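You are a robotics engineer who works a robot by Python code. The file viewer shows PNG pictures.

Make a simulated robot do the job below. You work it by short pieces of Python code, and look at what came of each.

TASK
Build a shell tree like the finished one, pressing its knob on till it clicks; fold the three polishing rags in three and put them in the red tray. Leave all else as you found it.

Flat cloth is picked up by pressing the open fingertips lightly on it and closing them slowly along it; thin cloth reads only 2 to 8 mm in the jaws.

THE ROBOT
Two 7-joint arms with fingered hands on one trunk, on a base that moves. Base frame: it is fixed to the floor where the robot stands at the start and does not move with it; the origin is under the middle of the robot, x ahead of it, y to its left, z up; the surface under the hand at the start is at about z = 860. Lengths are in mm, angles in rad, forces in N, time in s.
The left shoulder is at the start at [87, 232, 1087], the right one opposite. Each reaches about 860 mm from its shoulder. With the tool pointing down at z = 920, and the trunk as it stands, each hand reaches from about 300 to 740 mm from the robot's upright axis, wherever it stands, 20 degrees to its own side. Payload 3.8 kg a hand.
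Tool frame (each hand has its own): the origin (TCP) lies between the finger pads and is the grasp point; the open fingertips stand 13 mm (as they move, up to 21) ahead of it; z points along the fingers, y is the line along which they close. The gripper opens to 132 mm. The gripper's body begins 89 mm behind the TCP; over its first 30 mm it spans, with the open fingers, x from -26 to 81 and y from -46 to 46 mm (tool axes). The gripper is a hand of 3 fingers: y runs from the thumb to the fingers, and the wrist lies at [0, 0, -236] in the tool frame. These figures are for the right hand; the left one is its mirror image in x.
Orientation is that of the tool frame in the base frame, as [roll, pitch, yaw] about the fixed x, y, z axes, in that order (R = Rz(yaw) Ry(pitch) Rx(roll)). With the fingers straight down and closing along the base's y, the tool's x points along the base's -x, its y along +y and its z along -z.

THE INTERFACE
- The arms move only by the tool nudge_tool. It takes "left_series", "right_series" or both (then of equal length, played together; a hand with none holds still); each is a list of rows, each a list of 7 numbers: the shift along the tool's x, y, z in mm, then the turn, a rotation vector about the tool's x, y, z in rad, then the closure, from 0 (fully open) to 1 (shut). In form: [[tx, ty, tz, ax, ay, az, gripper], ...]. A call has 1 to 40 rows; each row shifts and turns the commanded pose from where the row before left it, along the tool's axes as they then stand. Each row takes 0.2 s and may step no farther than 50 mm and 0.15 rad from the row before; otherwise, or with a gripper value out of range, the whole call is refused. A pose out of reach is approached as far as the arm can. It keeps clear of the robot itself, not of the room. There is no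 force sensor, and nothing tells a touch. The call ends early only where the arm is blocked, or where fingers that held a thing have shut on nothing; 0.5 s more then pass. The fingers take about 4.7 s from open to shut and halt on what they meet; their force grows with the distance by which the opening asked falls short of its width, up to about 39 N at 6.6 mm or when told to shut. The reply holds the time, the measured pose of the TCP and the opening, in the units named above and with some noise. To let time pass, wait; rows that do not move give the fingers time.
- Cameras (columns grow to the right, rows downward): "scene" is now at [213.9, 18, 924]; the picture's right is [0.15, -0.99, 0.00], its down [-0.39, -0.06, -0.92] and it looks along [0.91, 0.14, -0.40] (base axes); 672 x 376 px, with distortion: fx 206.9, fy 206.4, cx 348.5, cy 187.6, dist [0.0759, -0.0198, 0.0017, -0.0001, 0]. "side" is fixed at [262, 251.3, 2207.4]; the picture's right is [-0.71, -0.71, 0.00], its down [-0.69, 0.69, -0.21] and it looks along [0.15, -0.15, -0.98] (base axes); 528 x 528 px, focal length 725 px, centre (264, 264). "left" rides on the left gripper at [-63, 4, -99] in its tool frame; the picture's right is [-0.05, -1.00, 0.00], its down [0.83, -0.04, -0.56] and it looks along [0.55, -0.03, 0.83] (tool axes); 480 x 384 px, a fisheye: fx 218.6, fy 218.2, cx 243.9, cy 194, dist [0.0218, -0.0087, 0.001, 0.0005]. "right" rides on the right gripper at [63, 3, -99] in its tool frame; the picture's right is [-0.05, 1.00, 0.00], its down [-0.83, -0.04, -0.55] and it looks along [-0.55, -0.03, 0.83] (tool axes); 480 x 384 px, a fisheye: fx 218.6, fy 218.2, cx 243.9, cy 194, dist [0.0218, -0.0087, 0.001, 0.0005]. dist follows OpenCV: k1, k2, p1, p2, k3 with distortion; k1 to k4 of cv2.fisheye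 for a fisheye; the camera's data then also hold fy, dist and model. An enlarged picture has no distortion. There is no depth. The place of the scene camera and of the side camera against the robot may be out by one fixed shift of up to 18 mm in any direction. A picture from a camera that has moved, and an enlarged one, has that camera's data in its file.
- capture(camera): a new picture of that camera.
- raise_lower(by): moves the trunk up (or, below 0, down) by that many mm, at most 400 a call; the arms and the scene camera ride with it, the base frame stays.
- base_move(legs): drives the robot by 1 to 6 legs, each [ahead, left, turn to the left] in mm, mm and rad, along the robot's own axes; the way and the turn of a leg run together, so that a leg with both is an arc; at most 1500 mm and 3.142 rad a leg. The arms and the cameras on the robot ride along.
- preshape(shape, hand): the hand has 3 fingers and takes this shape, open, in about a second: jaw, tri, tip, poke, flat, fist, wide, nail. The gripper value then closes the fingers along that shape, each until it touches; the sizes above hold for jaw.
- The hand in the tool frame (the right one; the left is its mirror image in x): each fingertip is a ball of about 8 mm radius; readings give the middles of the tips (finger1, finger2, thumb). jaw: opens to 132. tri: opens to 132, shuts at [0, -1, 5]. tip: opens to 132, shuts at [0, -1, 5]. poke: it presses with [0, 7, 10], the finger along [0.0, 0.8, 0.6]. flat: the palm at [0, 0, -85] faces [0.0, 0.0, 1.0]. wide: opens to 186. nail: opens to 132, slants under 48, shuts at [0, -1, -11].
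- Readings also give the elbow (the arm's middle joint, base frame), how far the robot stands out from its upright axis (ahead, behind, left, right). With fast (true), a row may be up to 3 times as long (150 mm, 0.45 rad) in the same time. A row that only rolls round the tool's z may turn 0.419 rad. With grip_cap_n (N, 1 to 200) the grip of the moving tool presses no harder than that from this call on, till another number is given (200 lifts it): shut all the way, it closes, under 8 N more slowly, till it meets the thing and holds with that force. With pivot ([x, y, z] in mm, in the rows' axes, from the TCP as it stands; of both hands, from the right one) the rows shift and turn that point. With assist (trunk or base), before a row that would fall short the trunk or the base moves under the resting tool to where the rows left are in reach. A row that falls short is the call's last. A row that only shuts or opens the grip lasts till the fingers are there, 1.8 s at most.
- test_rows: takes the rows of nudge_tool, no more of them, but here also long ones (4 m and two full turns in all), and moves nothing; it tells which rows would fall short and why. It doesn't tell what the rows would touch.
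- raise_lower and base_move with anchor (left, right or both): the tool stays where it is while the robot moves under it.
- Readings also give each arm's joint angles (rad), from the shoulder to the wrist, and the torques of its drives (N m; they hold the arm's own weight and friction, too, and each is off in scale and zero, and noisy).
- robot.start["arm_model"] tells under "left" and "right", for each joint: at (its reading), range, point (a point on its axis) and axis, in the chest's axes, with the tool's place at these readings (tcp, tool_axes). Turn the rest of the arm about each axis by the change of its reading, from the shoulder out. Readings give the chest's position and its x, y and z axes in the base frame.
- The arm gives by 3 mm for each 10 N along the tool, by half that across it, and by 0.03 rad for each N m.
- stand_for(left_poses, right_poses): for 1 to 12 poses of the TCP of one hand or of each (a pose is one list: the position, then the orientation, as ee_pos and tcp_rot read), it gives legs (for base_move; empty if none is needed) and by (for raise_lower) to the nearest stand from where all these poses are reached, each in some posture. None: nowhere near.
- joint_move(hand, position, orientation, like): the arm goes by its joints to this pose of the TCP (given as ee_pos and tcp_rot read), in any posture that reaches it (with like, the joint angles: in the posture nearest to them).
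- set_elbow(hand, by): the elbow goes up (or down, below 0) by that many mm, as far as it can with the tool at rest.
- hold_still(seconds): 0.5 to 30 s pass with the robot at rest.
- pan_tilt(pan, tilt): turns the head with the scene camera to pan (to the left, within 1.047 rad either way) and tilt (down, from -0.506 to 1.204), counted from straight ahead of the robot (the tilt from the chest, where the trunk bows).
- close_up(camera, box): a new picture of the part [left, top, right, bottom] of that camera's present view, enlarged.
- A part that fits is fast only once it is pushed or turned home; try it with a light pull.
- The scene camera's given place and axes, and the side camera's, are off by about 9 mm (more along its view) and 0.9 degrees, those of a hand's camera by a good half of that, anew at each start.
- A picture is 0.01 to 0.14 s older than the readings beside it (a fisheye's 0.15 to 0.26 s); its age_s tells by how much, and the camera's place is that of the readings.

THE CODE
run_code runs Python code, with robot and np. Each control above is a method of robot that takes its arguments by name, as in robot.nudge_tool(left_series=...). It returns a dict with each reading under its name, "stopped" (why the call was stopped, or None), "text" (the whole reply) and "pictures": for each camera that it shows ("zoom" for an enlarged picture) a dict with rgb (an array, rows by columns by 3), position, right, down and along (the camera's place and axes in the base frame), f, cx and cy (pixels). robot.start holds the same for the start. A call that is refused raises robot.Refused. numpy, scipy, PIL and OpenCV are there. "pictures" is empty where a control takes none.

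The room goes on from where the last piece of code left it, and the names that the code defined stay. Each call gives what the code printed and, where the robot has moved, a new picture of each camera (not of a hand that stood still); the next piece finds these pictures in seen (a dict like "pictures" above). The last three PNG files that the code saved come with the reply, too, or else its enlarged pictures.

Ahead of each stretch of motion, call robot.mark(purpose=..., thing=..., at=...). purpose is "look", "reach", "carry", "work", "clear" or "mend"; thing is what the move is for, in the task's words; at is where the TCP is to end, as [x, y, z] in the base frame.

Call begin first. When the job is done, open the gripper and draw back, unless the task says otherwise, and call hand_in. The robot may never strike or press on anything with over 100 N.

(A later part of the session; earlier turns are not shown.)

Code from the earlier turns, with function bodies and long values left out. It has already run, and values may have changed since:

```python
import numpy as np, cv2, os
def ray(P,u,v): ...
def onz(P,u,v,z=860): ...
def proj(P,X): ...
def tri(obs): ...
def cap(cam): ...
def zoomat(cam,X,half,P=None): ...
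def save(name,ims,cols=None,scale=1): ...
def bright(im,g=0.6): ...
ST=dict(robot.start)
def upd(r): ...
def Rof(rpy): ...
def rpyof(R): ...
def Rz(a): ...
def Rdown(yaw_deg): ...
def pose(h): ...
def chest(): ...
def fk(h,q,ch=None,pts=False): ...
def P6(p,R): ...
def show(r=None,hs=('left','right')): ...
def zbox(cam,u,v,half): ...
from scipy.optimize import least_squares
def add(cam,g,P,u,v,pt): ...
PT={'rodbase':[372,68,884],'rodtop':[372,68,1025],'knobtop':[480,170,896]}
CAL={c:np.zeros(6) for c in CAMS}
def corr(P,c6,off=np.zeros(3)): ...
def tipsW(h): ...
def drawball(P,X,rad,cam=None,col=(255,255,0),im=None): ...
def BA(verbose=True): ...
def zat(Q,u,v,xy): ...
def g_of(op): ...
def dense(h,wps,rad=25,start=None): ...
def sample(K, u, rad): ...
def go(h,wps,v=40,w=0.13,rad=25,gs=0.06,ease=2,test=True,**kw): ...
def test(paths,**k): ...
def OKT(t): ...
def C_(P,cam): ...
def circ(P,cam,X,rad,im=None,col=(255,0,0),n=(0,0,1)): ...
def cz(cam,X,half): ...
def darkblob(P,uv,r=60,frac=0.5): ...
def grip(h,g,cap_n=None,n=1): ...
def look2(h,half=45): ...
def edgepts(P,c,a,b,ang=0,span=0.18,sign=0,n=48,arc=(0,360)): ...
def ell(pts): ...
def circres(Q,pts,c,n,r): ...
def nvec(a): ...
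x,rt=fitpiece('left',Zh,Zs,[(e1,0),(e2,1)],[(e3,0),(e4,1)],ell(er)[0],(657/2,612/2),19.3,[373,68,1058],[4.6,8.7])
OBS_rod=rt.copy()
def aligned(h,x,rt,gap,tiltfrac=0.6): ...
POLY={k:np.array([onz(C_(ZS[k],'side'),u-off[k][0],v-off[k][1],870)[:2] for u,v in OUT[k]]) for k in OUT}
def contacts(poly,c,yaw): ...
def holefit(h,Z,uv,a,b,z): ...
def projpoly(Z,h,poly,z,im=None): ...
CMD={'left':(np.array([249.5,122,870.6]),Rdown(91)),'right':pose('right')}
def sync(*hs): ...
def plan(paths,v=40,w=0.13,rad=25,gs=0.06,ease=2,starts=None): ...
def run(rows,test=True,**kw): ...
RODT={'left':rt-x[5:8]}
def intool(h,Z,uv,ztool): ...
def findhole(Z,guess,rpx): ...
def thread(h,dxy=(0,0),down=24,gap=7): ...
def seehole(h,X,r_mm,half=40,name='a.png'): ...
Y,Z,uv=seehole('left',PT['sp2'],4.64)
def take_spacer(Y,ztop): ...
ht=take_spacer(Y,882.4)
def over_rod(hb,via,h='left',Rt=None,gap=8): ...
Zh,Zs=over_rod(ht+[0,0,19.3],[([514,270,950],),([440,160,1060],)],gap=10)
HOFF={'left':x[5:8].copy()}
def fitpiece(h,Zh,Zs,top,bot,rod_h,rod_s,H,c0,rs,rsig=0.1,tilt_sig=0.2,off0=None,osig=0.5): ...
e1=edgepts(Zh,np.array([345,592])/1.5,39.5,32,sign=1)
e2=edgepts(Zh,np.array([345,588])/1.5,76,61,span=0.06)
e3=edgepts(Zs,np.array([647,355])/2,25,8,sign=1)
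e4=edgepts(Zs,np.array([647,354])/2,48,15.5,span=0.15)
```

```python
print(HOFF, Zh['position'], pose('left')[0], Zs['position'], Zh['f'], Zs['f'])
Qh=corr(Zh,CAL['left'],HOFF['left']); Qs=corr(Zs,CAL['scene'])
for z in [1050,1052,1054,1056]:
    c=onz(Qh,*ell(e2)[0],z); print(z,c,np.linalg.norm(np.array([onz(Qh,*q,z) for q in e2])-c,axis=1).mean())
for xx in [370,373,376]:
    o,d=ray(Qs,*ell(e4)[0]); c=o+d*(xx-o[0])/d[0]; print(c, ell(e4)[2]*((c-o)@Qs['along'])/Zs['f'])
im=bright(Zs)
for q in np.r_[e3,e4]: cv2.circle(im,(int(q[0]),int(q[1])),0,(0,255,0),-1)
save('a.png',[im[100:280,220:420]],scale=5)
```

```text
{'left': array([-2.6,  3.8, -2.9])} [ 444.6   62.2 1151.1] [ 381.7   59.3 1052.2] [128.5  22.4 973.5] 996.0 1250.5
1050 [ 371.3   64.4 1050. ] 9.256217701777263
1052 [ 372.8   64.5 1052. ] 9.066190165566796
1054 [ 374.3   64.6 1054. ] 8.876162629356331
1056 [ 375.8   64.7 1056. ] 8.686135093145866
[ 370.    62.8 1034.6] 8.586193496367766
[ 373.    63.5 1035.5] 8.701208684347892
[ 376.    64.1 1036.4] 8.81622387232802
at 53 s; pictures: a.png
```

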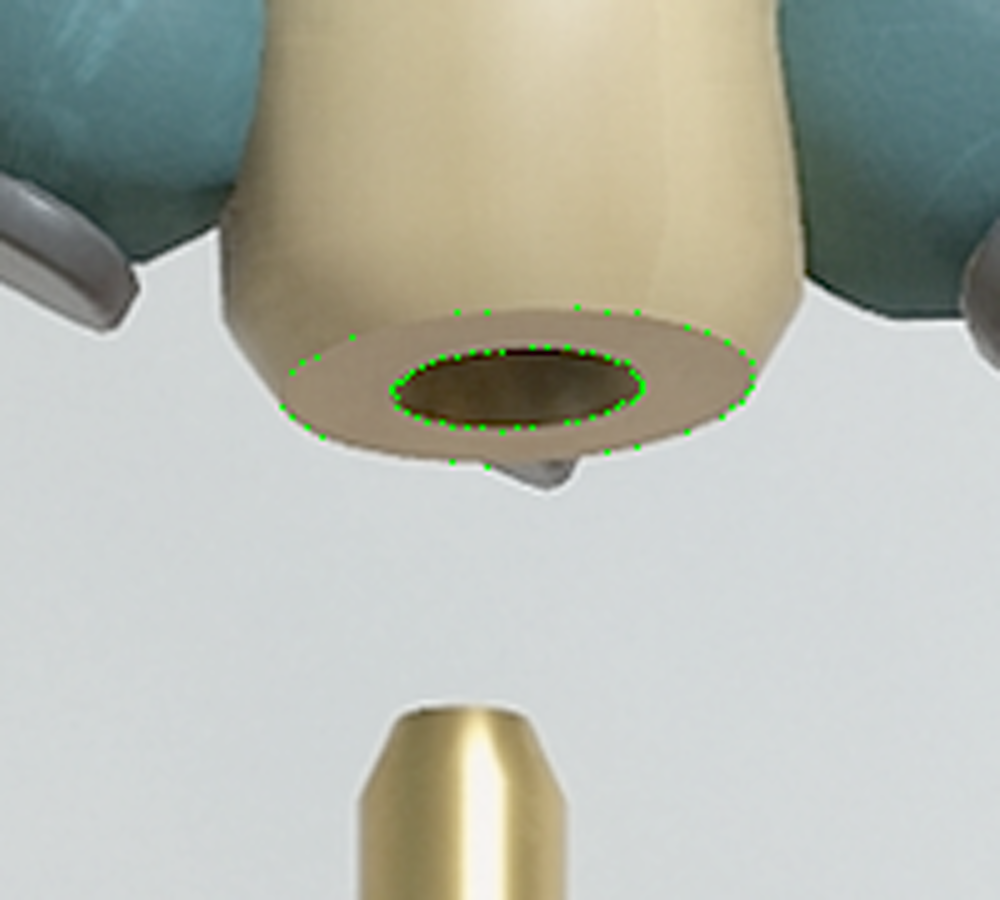

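```python
def initc(h,Zh,Zs,uvt,uvb,H,off=None):
    Qh=corr(Zh,CAL[h],(HOFF[h] if off is None else off)-np.array([0,0,H])); Qs=corr(Zs,CAL['scene'])
    X,e=tri([(Qh,*uvt),(Qs,*uvb)]); o,d=ray(Qs,*uvb); print('triangulated',X,e); return o+d*((X-o)@d)
c0=initc('left',Zh,Zs,ell(e2)[0],ell(e4)[0],19.25)
x2,rt2=fitpiece('left',Zh,Zs,[(e1,0),(e2,1)],[(e3,0),(e4,1)],None,(624.5/2,486/2),19.25,c0,[4.64,8.82])
```

```text
triangulated [ 375.7   64.3 1036.4] [0.3, 0.3]
bottom centre [374.34, 63.74, 1035.83] axis tilt deg (x,y) [0.5 3.2] hand off [-2.7  4.  -2.8] H 19.2 radii [4.63, 8.79] cost 4.2
rod top [373.37, 65.62, 1023.7] rod - piece [-0.97, 1.89, -12.12]
at 53 s; pictures: none, as the robot has not moved
```

```python
def line_and_thread(h,x,rt_,depth=17,tiltfrac=0.75):
    p,R=aligned(h,x,rt_,3,tiltfrac)
    r=go(h,[(p+[0,0,2],R),(p,),(p+[0,0,-3-depth],)],v=[5,4,6],w=0.03,rad=1); show(r,[h])
    Zh,Zs=look2(h,50); save('a.png',[bright(Zh),bright(Zs)])
line_and_thread('left',x2,rt2,22)
```

```text
stopped: None t 55.7
left [ 380.4   59.9 1017.6] yaw -0.1 tilt 2.3 open 9.5 tips [[-11.9, 5.4, 5.2], [12.5, 16.7, 5.4], [-0.6, -14.1, 3.2]] q [2.402, 0.934, -1.419, 1.712, -1.136, 1.667, -0.262] elbow [279.1, 329.8, 1224.0]
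base [-88.4, 0.3, 0.001] chest [-43.0, -0.0, 1071.9]
at 56 s; pictures: scene, left, side, a.png
```

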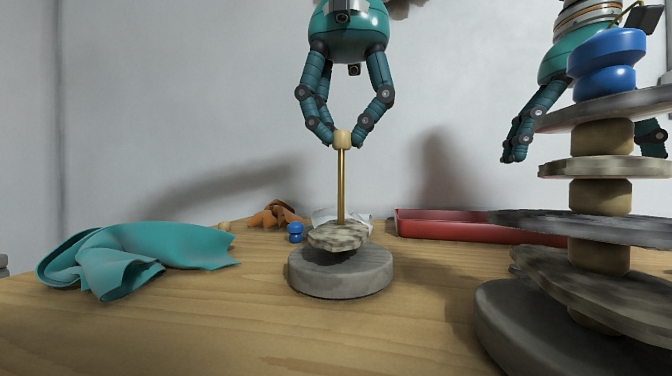

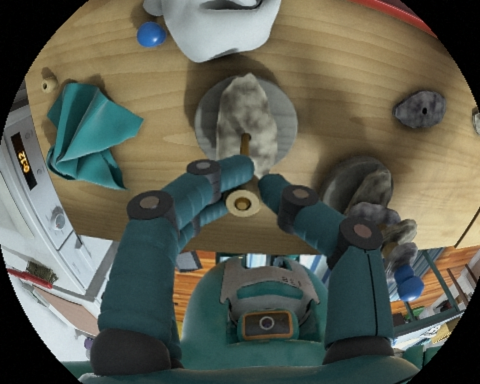

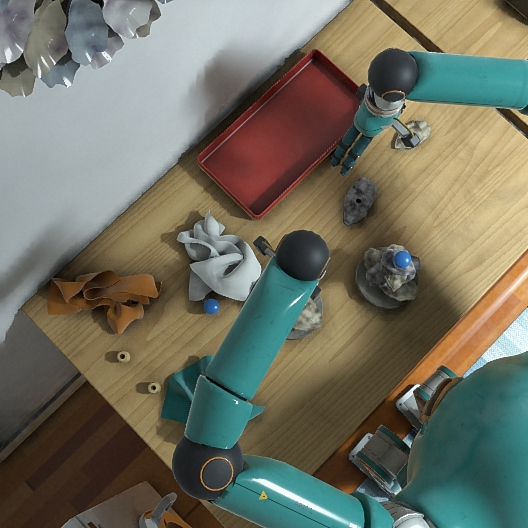

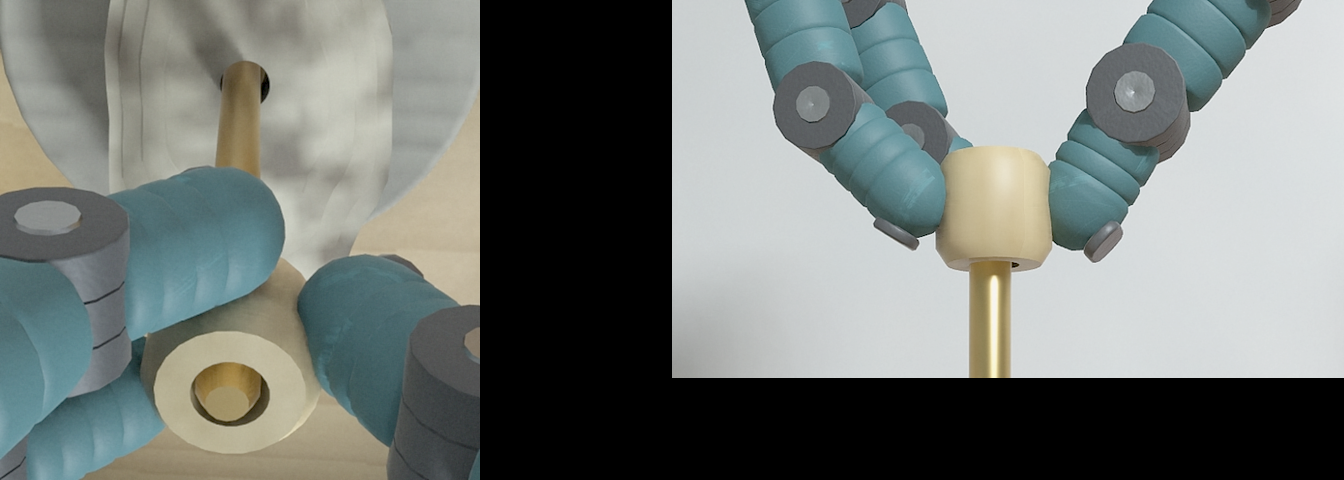

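```python
p,R=CMD['left']
r=go('left',[([p[0],p[1]+0.5,944],)],v=18)
robot.mark(purpose='clear', thing='second spacer on the rod', at=[p[0],p[1],944])
r=grip('left',g_of(50))
robot.mark(purpose='reach', thing='second shell (right hand) and third spacer (left hand)', at=[430,-173,872])
paths={'left':[([p[0]+4,p[1],975],),([435,64,990],Rdown(0)),([452,300,975],),([452,341,922],Rdown(0),g_of(50))],
       'right':[([478,-224,1004],Rdown(-8),g_of(122)),([468,-212,995],Rdown(-22),g_of(108)),([436,-178,950],Rdown(-66),g_of(82)),([430.5,-172.8,918],Rdown(-76),g_of(80))]}
r=run(plan(paths,rad=40)); show(r)
Y4,Z,uv=seehole('left',PT['sp4'],4.64,name='b.png'); add('left','l4',Z,*uv,'sp4')
YB,Z,uv=seehole('right',PT['B'],5.1,name='c.png'); add('right','r2',Z,*uv,'B')
Z=cz('right',PT['B'],100)
im=projpoly(Z,'right',POLY['B'],870,circ(Z,'right',PT['B'],5))
for X in tipsW('right'): im=drawball(Z,X,8,'right',im=im)
save('a.png',[im],scale=2)
```

```text
stopped: None t 61.8
left [452.2 340.9 921.4] yaw -0.3 tilt 0.3 open 49.3 tips [[-12.1, 31.2, 5.2], [12.7, 32.9, 4.5], [-0.1, -34.0, 4.6]] q [2.075, 1.478, -1.501, 1.63, -1.316, 1.539, -0.977] elbow [192.0, 485.0, 1161.0]
right [ 431.  -172.7  917.9] yaw -75.9 tilt 0.2 open 78.2 tips [[12.6, 47.1, 5.2], [-12.4, 47.3, 4.5], [-0.3, -49.2, 3.8]] q [2.22, 1.182, -1.573, 1.775, 1.857, -1.461, 0.791] elbow [255.0, -413.1, 1178.9]
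base [-88.4, 0.3, 0.001] chest [-43.0, 0.1, 1072.2]
hole seen at [452.1 343.4 882.1] radius 4.66  height by size 882.6
hole seen at [ 431.3 -169.1  874.5] radius 5.15  height by size 875.7
at 62 s; pictures: scene, right, left, side, b.png, c.png, a.png
```

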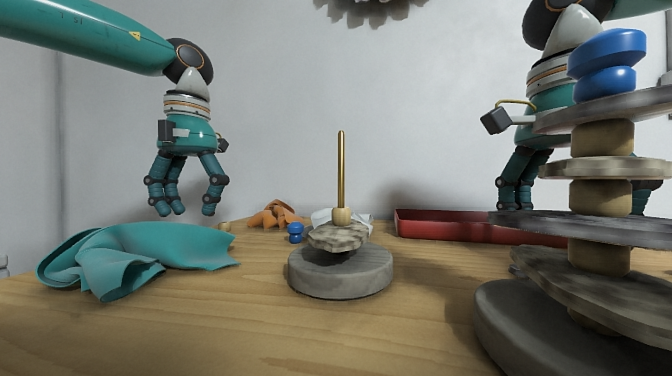

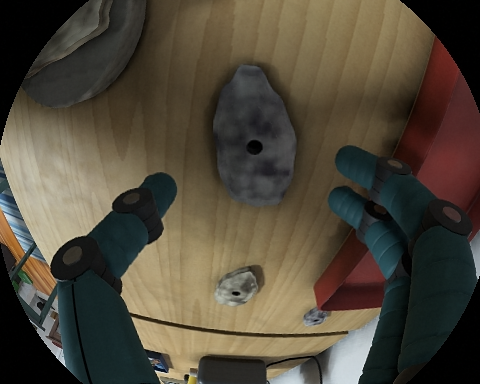

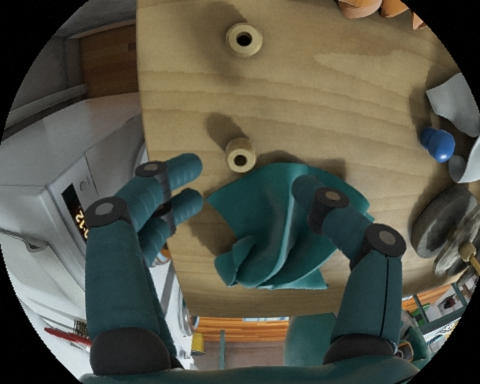

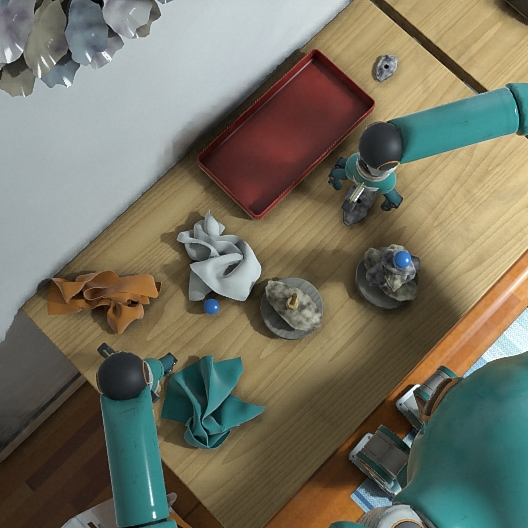

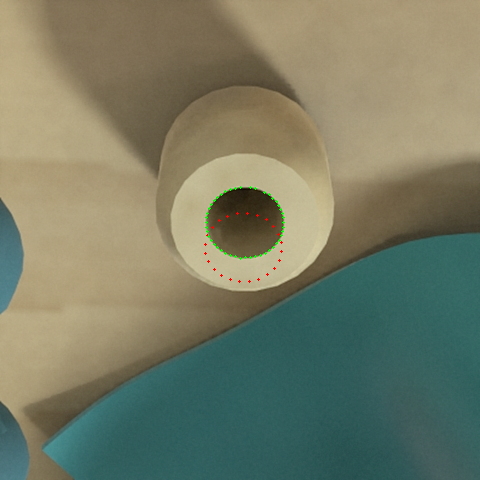

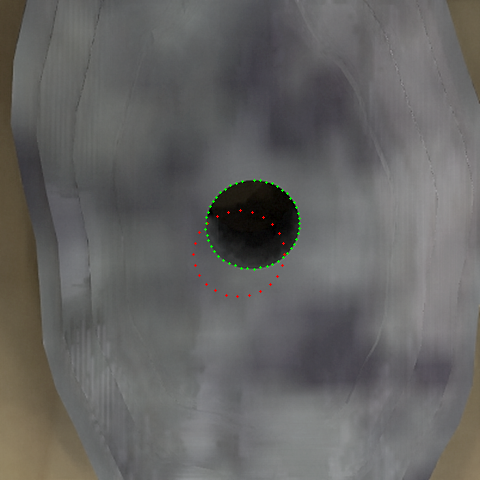

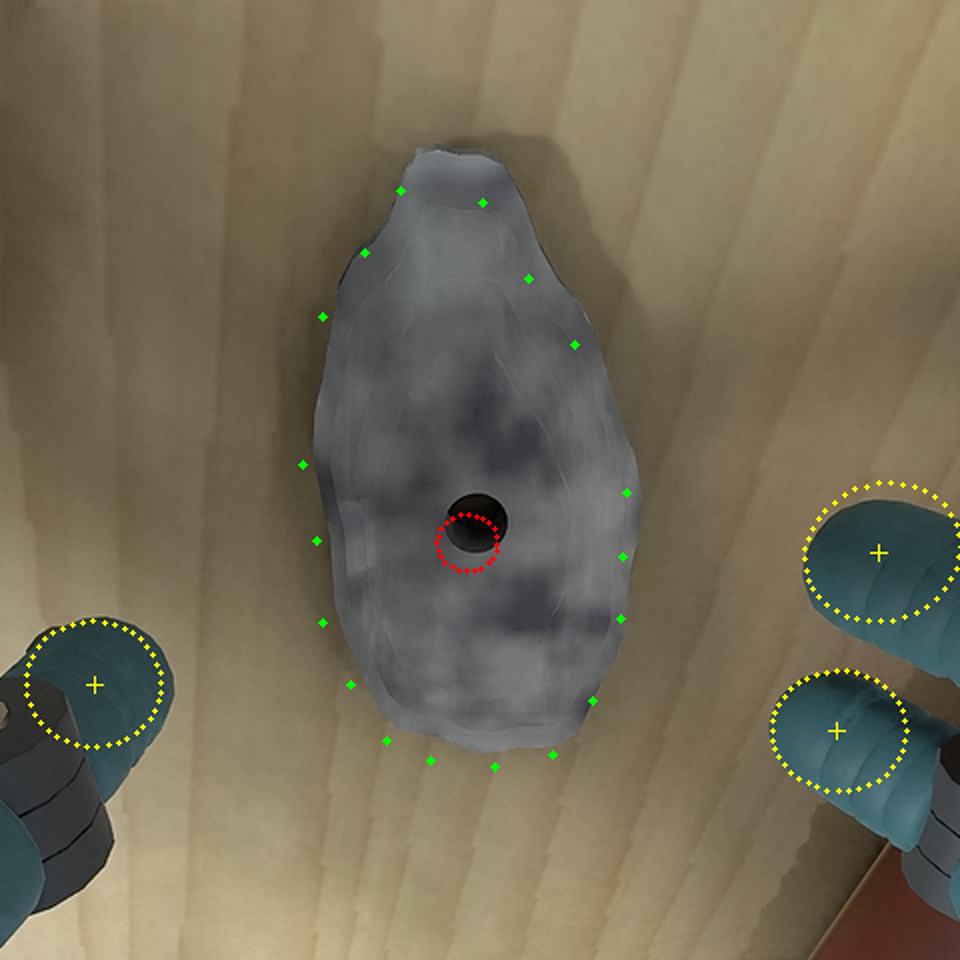

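```python
def bestgrip(k,yaws):
    best=[]
    for y in yaws:
        c=np.array(contacts(POLY[k],PT[k][:2],y)); best.append((abs(c[0,0]-c[1,0])+0.15*np.abs(c[:,1]).max(),y,c))
    s,y,c=min(best,key=lambda t:t[0]); print(k,y,c.round(1).tolist()); return y,((c[0,0]+c[1,0])/2+c[2,0])/2
yb,oy=bestgrip('B',range(-84,-66,2))
Rb=Rdown(yb); t=np.array([431.3,-168.9,0])+Rb[:,1]*oy; t[2]=872
r=go('right',[(t+[0,0,22],Rb,g_of(76)),(t+[0,0,6],),(t,)],v=[16,12,4]); show(r,['right'])
```

```text
B -68 [[32.9, -14.9], [33.8, 5.3], [-34.0, -10.7]]
   right measured - commanded [0.9 0.7 2.7] ang 0.009
stopped: None t 63.4
right [ 431.9 -168.3  874.7] yaw -68.0 tilt 0.5 open 75.5 tips [[11.8, 45.0, 4.9], [-12.3, 44.5, 4.5], [0.3, -46.4, 4.0]] q [2.135, 1.155, -1.58, 1.796, 1.78, -1.389, 0.686] elbow [263.0, -412.0, 1157.8]
base [-88.4, 0.3, 0.001] chest [-43.4, -0.0, 1072.3]
at 63 s; pictures: scene, right, side
```

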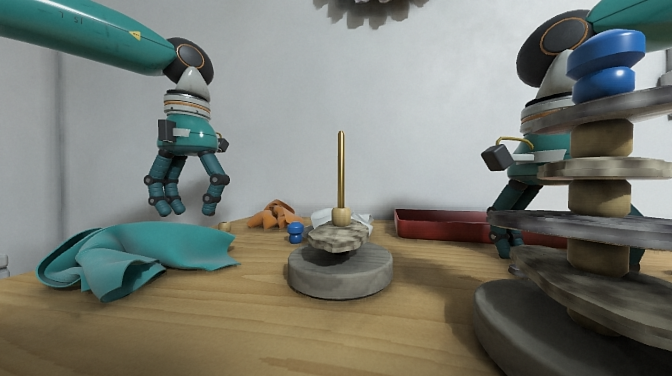

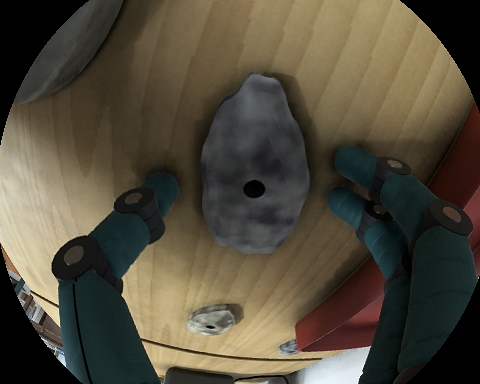

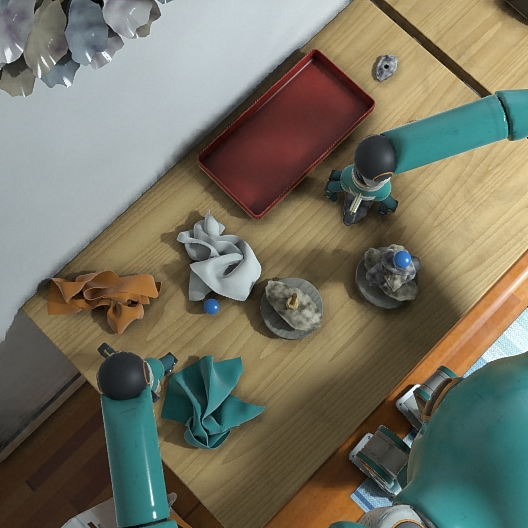

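```python
r=grip('right',1.0,8); show(r,['right'])
assert 44<ST['right_opening']<56
zc=pose('right')[0][2]
robot.mark(purpose='carry', thing='second shell onto the rod', at=[373,67,955])
p,R=CMD['right']
r=go('right',[(p+[0,0,22],)],v=8)
def shell_in_hand(h,zt=1.3):
    p,R=pose(h); X=p+R@np.array([0,0,zt]); Z=cz(h,X,35); Q=C_(Z,h); u0=proj(Q,X); a=np.linalg.norm(proj(Q,X+5.1*Q['right'])-u0)
    e=edgepts(Z,findhole(Z,u0,a),a,a*.85,sign=1,span=.2); ht=intool(h,Z,ell(e)[0],zt); print('hole top in tool',ht,ell(e),'expected a',a)
    im=bright(Z,.75)
    for q in e: cv2.circle(im,(int(q[0]),int(q[1])),1,(0,255,0),-1)
    save('c.png',[im]); return ht,ell(e)[2]/a
ht,ratio=shell_in_hand('right'); show(r,['right'])
assert 44<ST['right_opening']<56 and ratio>0.93
r=go('right',[([430,-160,1000],Rdown(-76)),([400,-75,1056],Rdown(-100)),([372,-12,1056],Rdown(-110))],v=30,w=0.12,rad=35); show(r,['right'])
Z=cz('right',OBS_rod,30); save('a.png',[circ(Z,'right',OBS_rod,2.4)],scale=2); print(proj(C_(Z,'right'),OBS_rod))
```

```text
right measured - commanded [1.2 1.1 2.6] ang 0.009
stopped: None t 65.7
right [ 432.2 -167.9  874.6] yaw -68.0 tilt 0.5 open 46.2 tips [[12.0, 31.7, 4.8], [-11.2, 34.1, 5.1], [0.3, -28.9, 4.2]] q [2.135, 1.155, -1.58, 1.796, 1.778, -1.388, 0.684] elbow [263.0, -412.0, 1157.8]
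base [-88.4, 0.3, 0.001] chest [-43.3, 0.2, 1072.2]
hole top in tool [-2.1  1.8  1.3] (array([264.3, 263.8]), 61.29458236694336, 73.88235473632812, 83.9373550415039) expected a 73.00515946940725
stopped: None t 67.2
right [ 431.3 -169.3  894.2] yaw -68.1 tilt 0.2 open 45.6 tips [[12.0, 31.7, 4.8], [-11.2, 34.1, 5.1], [0.3, -28.9, 4.2]] q [2.187, 1.166, -1.588, 1.787, 1.824, -1.419, 0.672] elbow [260.1, -411.1, 1169.0]
base [-88.4, 0.3, 0.001] chest [-42.7, -0.2, 1071.4]
stopped: None t 69.9
right [ 372.2  -11.2 1055.3] yaw -110.1 tilt 0.2 open 45.6 tips [[12.0, 31.7, 4.8], [-11.2, 34.1, 5.1], [0.3, -28.9, 4.2]] q [2.566, 0.829, -1.522, 1.593, 2.138, -1.606, 1.646] elbow [266.9, -290.9, 1265.0]
base [-88.4, 0.3, 0.001] chest [-43.0, -0.0, 1072.5]
[261.5 277.5]
at 70 s; pictures: scene, right, side, c.png, a.png
```

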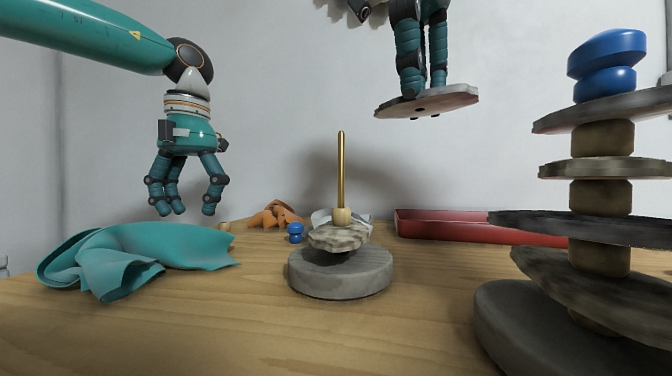

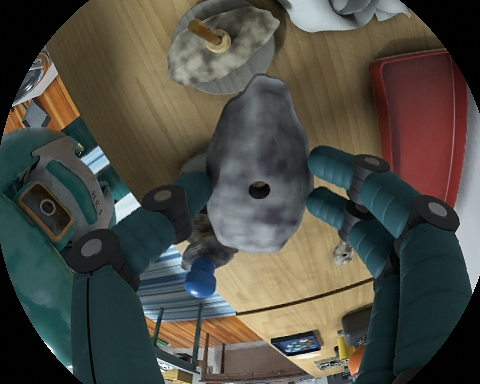

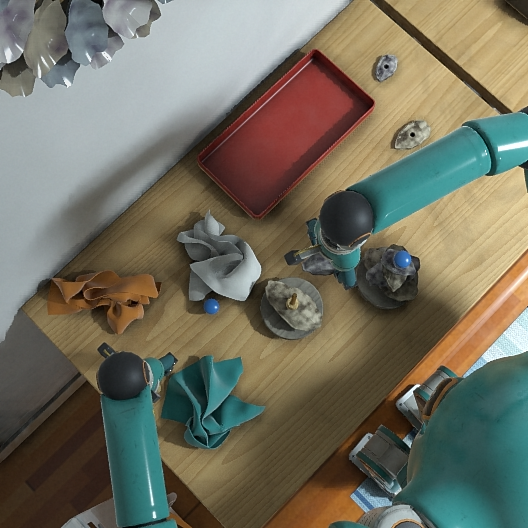

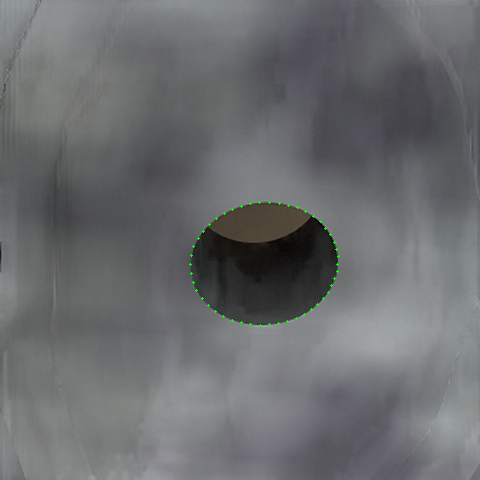

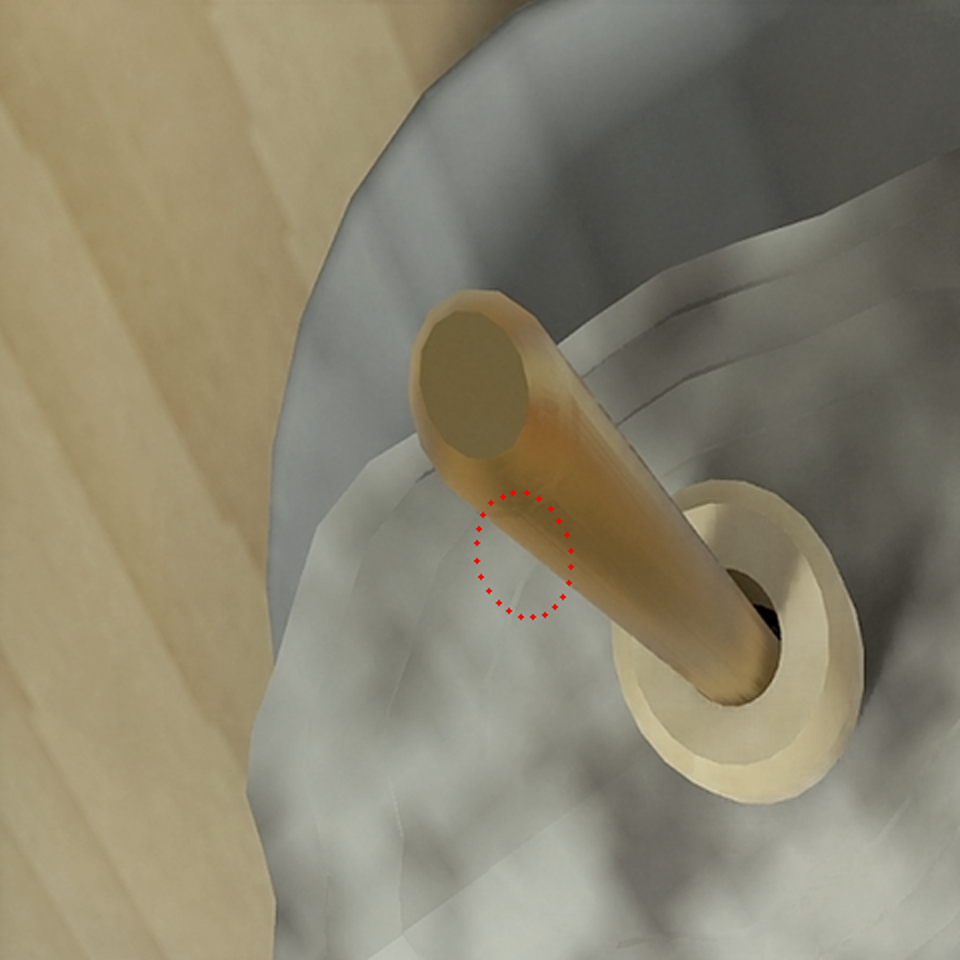

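```python
Zr=Z; er=edgepts(Zr,np.array([474,385])/2,27,37,span=.2); print(ell(er))
def shellpics(h,zt=1.3):
    p,R=pose(h); X=p+R@np.array([ht[0],ht[1],zt]); Zh=cz(h,X,35); Q=C_(Zh,h); u0=proj(Q,X); a=np.linalg.norm(proj(Q,X+5.1*Q['right'])-u0)
    e1=edgepts(Zh,findhole(Zh,u0,a),a,a*.85,sign=1,span=.2)
    Zs=cz('scene',X+[0,0,-14],56); return Zh,e1,Zs
Zh,e1,Zs=shellpics('right'); Zrs=cz('scene',OBS_rod,56)
save('a.png',[bright(Zs),circ(Zrs,'scene',OBS_rod,2.4)],1,scale=1.5)
```

```text
(array([236.9, 192.6]), 26.56852912902832, 37.67552947998047, 167.2174835205078)
at 70 s; pictures: a.png
```

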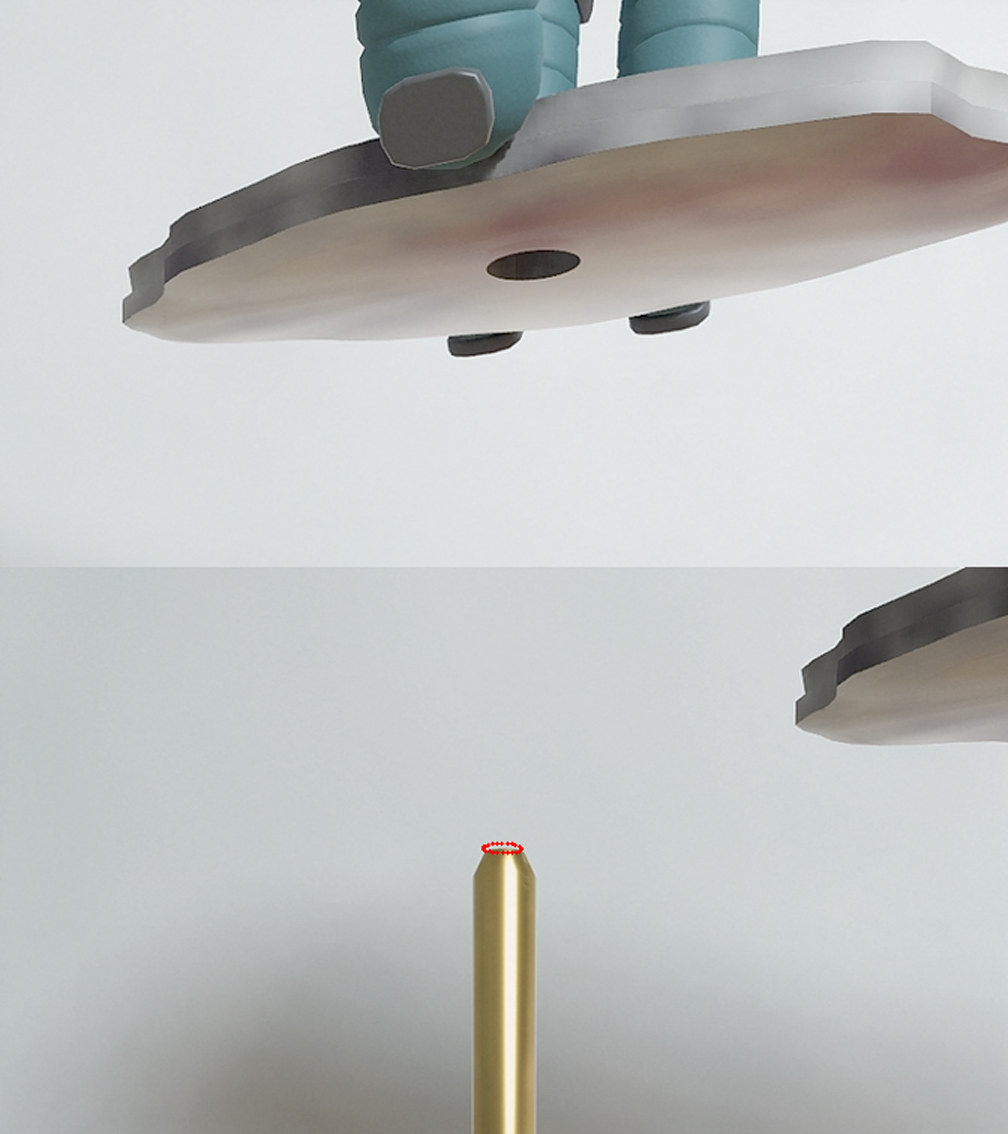

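```python
def fit2(h,Zh,e1,Zs,e3,Zr=None,uvr=None,rt_=None,H=11.7,rs=(5.1,),osig=3,off0=None):
    off0=np.zeros(3) if off0 is None else np.array(off0,float)
    if Zr is not None:
        Y=onz(corr(Zr,CAL[h],off0),*uvr,rt_[2]); offi=off0+rt_-Y
    else: offi=off0
    c0=initc(h,Zh,Zs,ell(e1)[0],ell(e3)[0],H,offi)
    def res(x):
        c,a,off,Hh,r=x[:3],x[3:5],x[5:8],x[8],x[9:]
        n=nvec(a); Qh=corr(Zh,CAL[h],off); Qs=corr(Zs,CAL['scene']); out=[]
        out+=list(circres(Qh,e1,c+n*Hh,n,r[0])/0.05/np.sqrt(len(e1)/8))
        out+=list(circres(Qs,e3,c,n,r[0])/0.08/np.sqrt(len(e3)/8))
        if Zr is not None:
            o,d=ray(corr(Zr,CAL[h],off),*uvr); e=(rt_-o)-d*((rt_-o)@d); out+=list(e/0.1)
        out+=list((off-off0)/osig)+[(Hh-H)/0.3]+list((r-np.array(rs))/0.1)+list(a/0.2)
        return np.array(out)
    s=least_squares(res,np.r_[c0,0,0,offi,H,rs]); x=s.x
    print('bottom centre',x[:3].round(2).tolist(),'axis tilt deg (x,y)',np.degrees(x[3:5]),'hand off',x[5:8],'H',round(x[8],2),'radii',x[9:].round(2).tolist(),'cost',round(s.cost,1))
    print('rod - piece',(rt_-x[:3]).round(2).tolist()); return x
def rodfrom(Zs,uv):
    o,d=ray(corr(Zs,CAL['scene']),*uv); return o+d*((OBS_rod-o)@d)
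rt3=rodfrom(Zrs,(504/1.5,(850-567)/1.5)); print(rt3)
e3=edgepts(Zs,np.array([533,265])/1.5,31,9.5,ang=-5,sign=1); print(ell(e3))
x3=fit2('right',Zh,e1,Zs,e3,Zr,ell(er)[0],rt3)
```

```text
[ 373.4   65.6 1023.8]
(array([355.7, 176.8]), 9.735033988952637, 31.4553165435791, 84.18956756591797)
triangulated [ 373.4  -18.2 1042.4] [1.5, 1.5]
bottom centre [372.69, -16.8, 1041.14] axis tilt deg (x,y) [ 0.2 -1.2] hand off [-1.4 -5.5 -4.2] H 11.66 radii [5.01] cost 5.9
rod - piece [0.66, 82.4, -17.35]
at 70 s; pictures: none, as the robot has not moved
```

```python
HOFF['right']=x3[5:8].copy(); RODT['right']=rt3-x3[5:8]
p,R=aligned('right',x3,rt3,7,0.5)
r=go('right',[(p+[0,-10,6],R),(p,)],v=[25,8]); show(r,['right'])
Zh,e1,Zs=shellpics('right')
save('a.png',[circ(Zs,'scene',rt3,2.4)],scale=2)
```

```text
stopped: None t 71.6
right [ 373.1   72.4 1044.1] yaw -110.0 tilt 0.3 open 45.6 tips [[12.0, 31.7, 4.8], [-11.2, 34.1, 5.1], [0.3, -28.9, 4.2]] q [2.58, 0.574, -1.531, 1.372, 2.138, -1.592, 1.672] elbow [275.0, -208.9, 1260.1]
base [-88.4, 0.3, 0.001] chest [-43.0, -0.0, 1072.4]
at 72 s; pictures: scene, right, side, a.png
```

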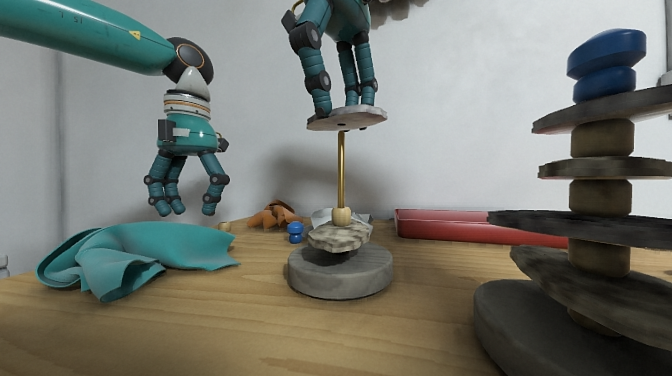

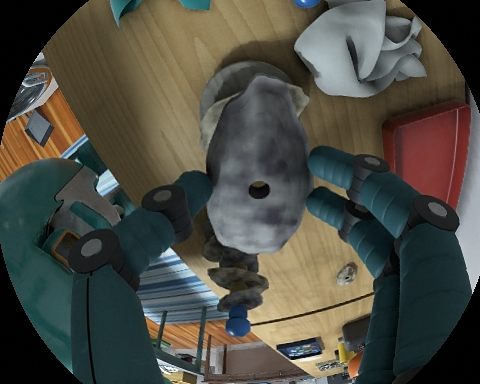

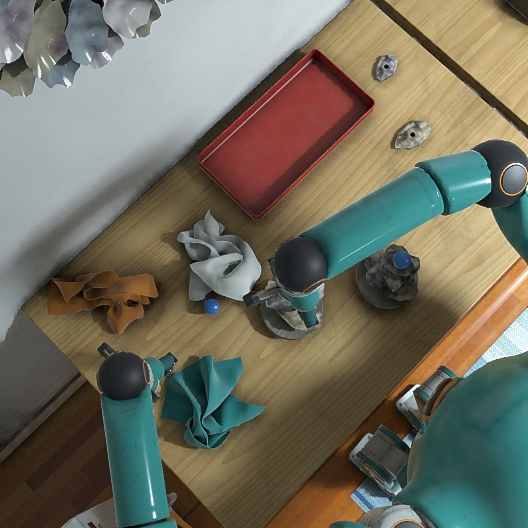

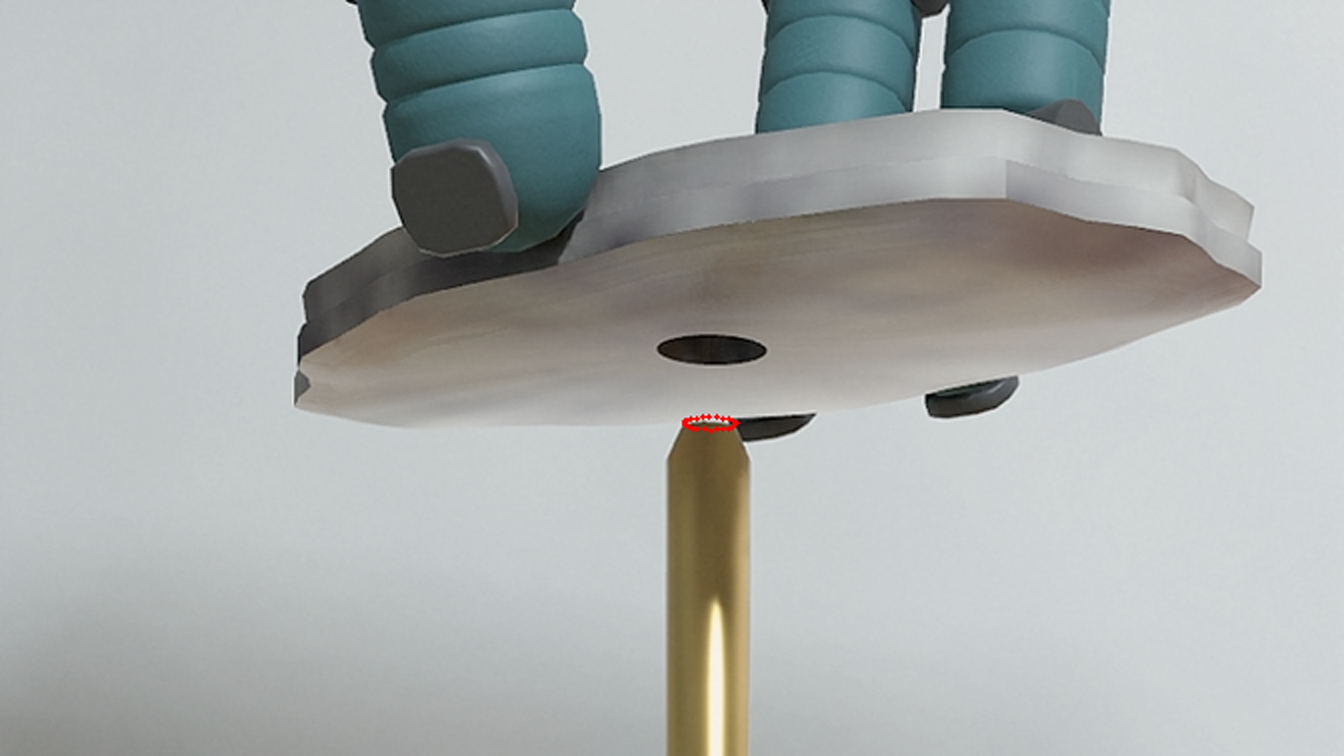

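```python
print(CMD['right'][0])
thread('right',(0,0.2),24)
```

```text
[ 372.8   71.3 1044.9]
stopped: None t 73.3
right [ 373.4   71.3 1020.3] yaw -110.0 tilt 0.3 open 45.6 tips [[12.0, 31.7, 4.8], [-11.2, 34.1, 5.1], [0.3, -28.9, 4.2]] q [2.545, 0.579, -1.541, 1.421, 2.108, -1.548, 1.696] elbow [282.1, -212.0, 1250.2]
base [-88.4, 0.3, 0.001] chest [-43.0, -0.0, 1072.4]
at 73 s; pictures: scene, right, side, a.png
```

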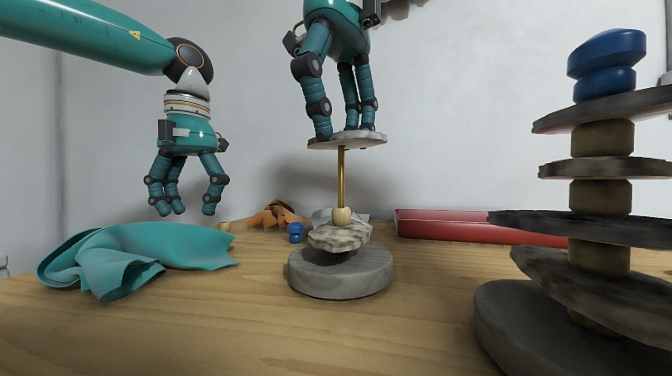

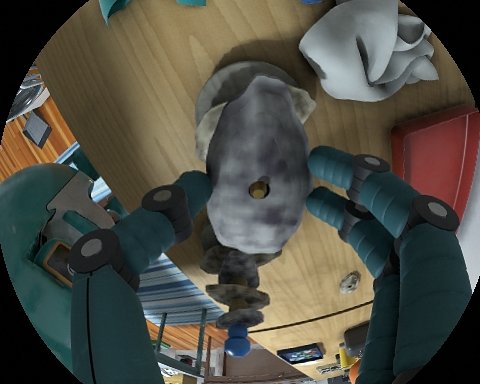

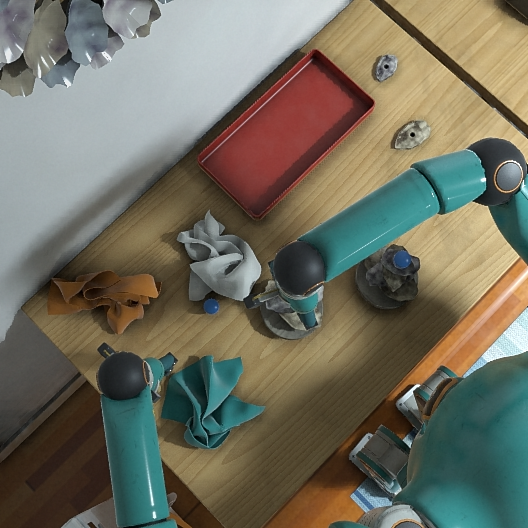

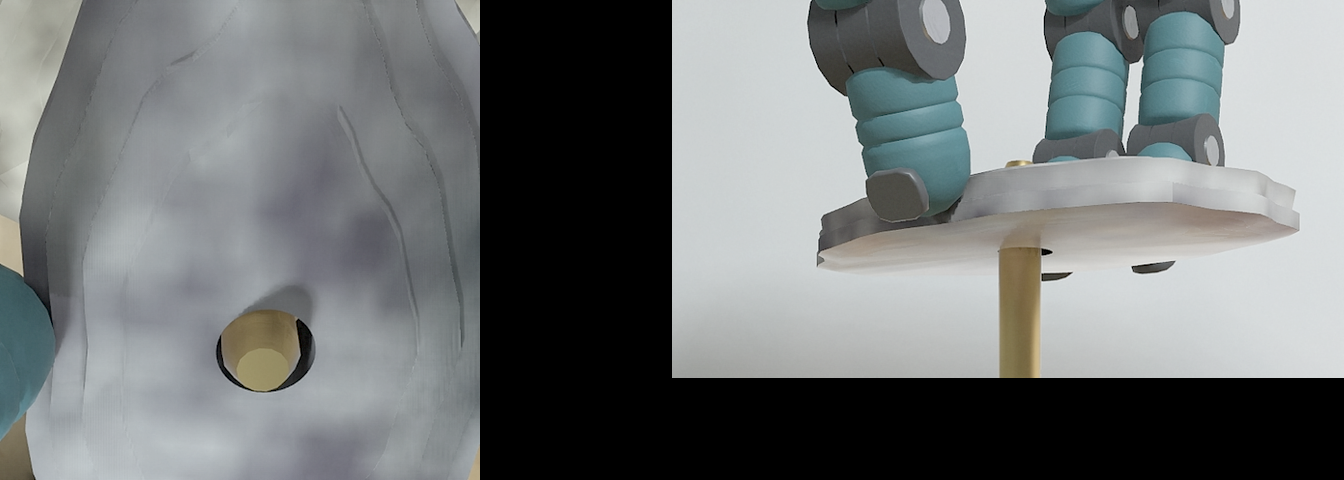

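```python
p,R=CMD['right']
r=go('right',[([p[0]-0.3,p[1]+1.0,951.5],)],v=18)
robot.mark(purpose='clear', thing='second shell on the rod', at=[p[0],p[1],951])
r=grip('right',g_of(68))
yc,oyc=bestgrip('C',range(-108,-84,2))
robot.mark(purpose='reach', thing='third shell (right hand) and third spacer (left hand)', at=[449,-343,872])
t=np.array([Y4[0]-0.8,Y4[1]-2.3,882.5-4.2])
r=go('right',[([p[0]-2,p[1]-4,995],),([360,25,1010],),([440,-90,1005],),([450,-300,965],Rdown(yc)),([450,-342,918],Rdown(yc),g_of(68))],rad=35); show(r,['right'])
def take_spacer(Y,ztop,bias=-0.8):
    t=np.array([Y[0]+bias,Y[1]-2.3,ztop-4.2])
    r=go('left',[(t+[0,0,22],Rdown(0),g_of(44)),(t,)],v=16)
    r=grip('left',1.0,7.5); show(r,['left'])
    p,R=pose('left'); zt=p[2]-ztop
    Z=cz('left',p+[0,1,-zt],30); Q=C_(Z,'left'); X=p+[0,1,-zt]; u0=proj(Q,X); a=4.64*Z['f']/113
    e=edgepts(Z,findhole(Z,u0,a),a,a*.82,sign=1,span=.2); ht=intool('left',Z,ell(e)[0],zt); print('hole top in tool',ht,ell(e))
    im=bright(Z,.75)
    for q in e: cv2.circle(im,(int(q[0]),int(q[1])),1,(0,255,0),-1)
    save('c.png',[im]); return ht
ht=take_spacer(Y4,882.5)
```

```text
C -88 [[29.2, -14.0], [29.2, 4.9], [-29.0, -12.0]]
stopped: None t 79.5
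right [ 449.8 -342.8  917.3] yaw -88.0 tilt 0.1 open 67.3 tips [[12.2, 40.9, 4.7], [-11.2, 41.9, 5.0], [-0.3, -43.9, 3.7]] q [2.178, 1.485, -1.655, 1.644, 1.859, -1.477, 0.552] elbow [187.0, -484.2, 1173.1]
base [-88.4, 0.3, 0.001] chest [-43.1, -0.1, 1072.6]
stopped: None t 82.8
left [451.7 340.4 878.2] yaw -0.3 tilt 0.3 open 14.3 tips [[-12.6, 14.8, 4.9], [11.9, 12.1, 5.4], [0.4, -15.7, 2.8]] q [1.993, 1.471, -1.517, 1.66, -1.356, 1.447, -0.963] elbow [193.8, 487.8, 1146.9]
base [-88.4, 0.3, 0.001] chest [-43.1, -0.0, 1072.6]
hole top in tool [-2.   0.3 -4.3] (array([250.1, 211.2]), 59.099849700927734, 70.59690856933594, 87.66633605957031)
at 83 s; pictures: scene, right, left, side, c.png
```

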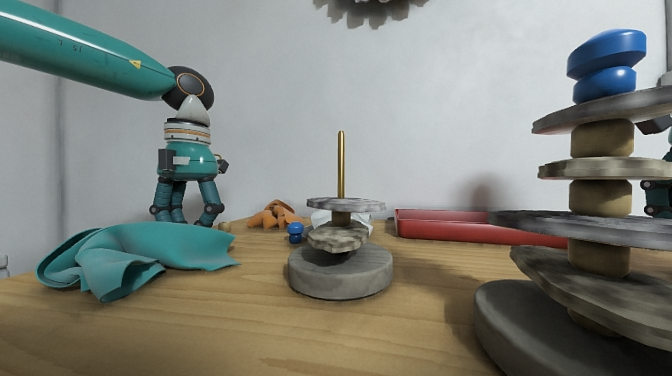

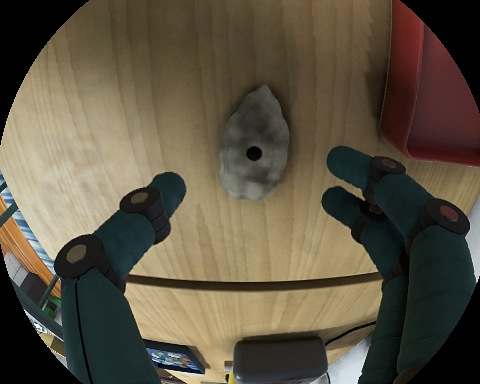

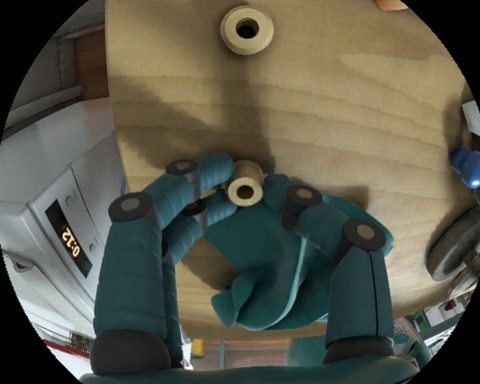

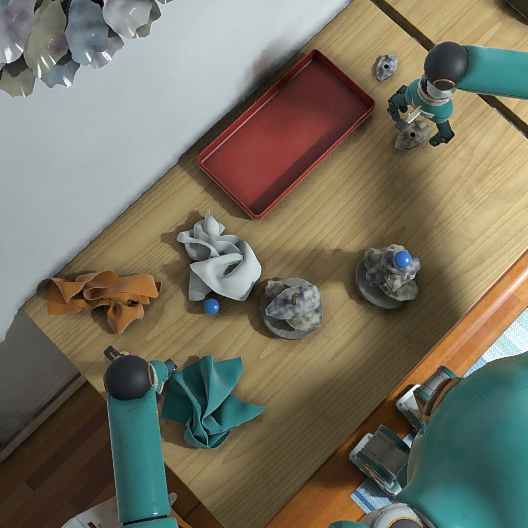

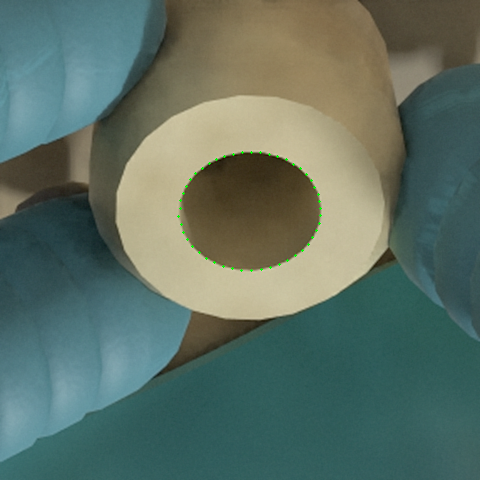

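```python
robot.mark(purpose='carry', thing='third spacer onto the rod', at=[374,61,966])
def spacer_at_rod(via):
    Zh,Zs=over_rod(ht+[0,0,19.25],via,gap=9)
    p,R=pose('left'); X=p+R@ht; Q=C_(Zh,'left'); u0=proj(Q,X); a=np.linalg.norm(proj(Q,X+4.64*Q['right'])-u0)
    c=findhole(Zh,u0,a); e1=edgepts(Zh,c,a,a*.82,sign=1); c=ell(e1)[0]; e2=edgepts(Zh,c+[0,-0.045*a],a*1.9,a*1.9*.82,span=.07)
    return Zh,Zs,e1,e2
Zh,Zs,e1,e2=spacer_at_rod([([451,338,950],),([405,170,1060],)])
print(ell(e1),ell(e2))
```

```text
stopped: None t 86.2
left [ 374.3   60.5 1051.1] yaw -0.1 tilt 0.2 open 14.3 tips [[-12.6, 14.8, 4.9], [11.9, 12.1, 5.4], [0.4, -15.7, 2.8]] q [2.443, 0.962, -1.391, 1.693, -1.08, 1.691, -0.276] elbow [270.0, 335.9, 1238.0]
base [-88.4, 0.3, 0.001] chest [-43.3, -0.0, 1073.3]
(array([235.6, 344.4]), 33.589599609375, 40.88349533081055, 90.60095977783203) (array([235.6, 342.5]), 63.82081604003906, 77.99359893798828, 90.6286849975586)
at 86 s; pictures: scene, left, side, a.png, b.png
```

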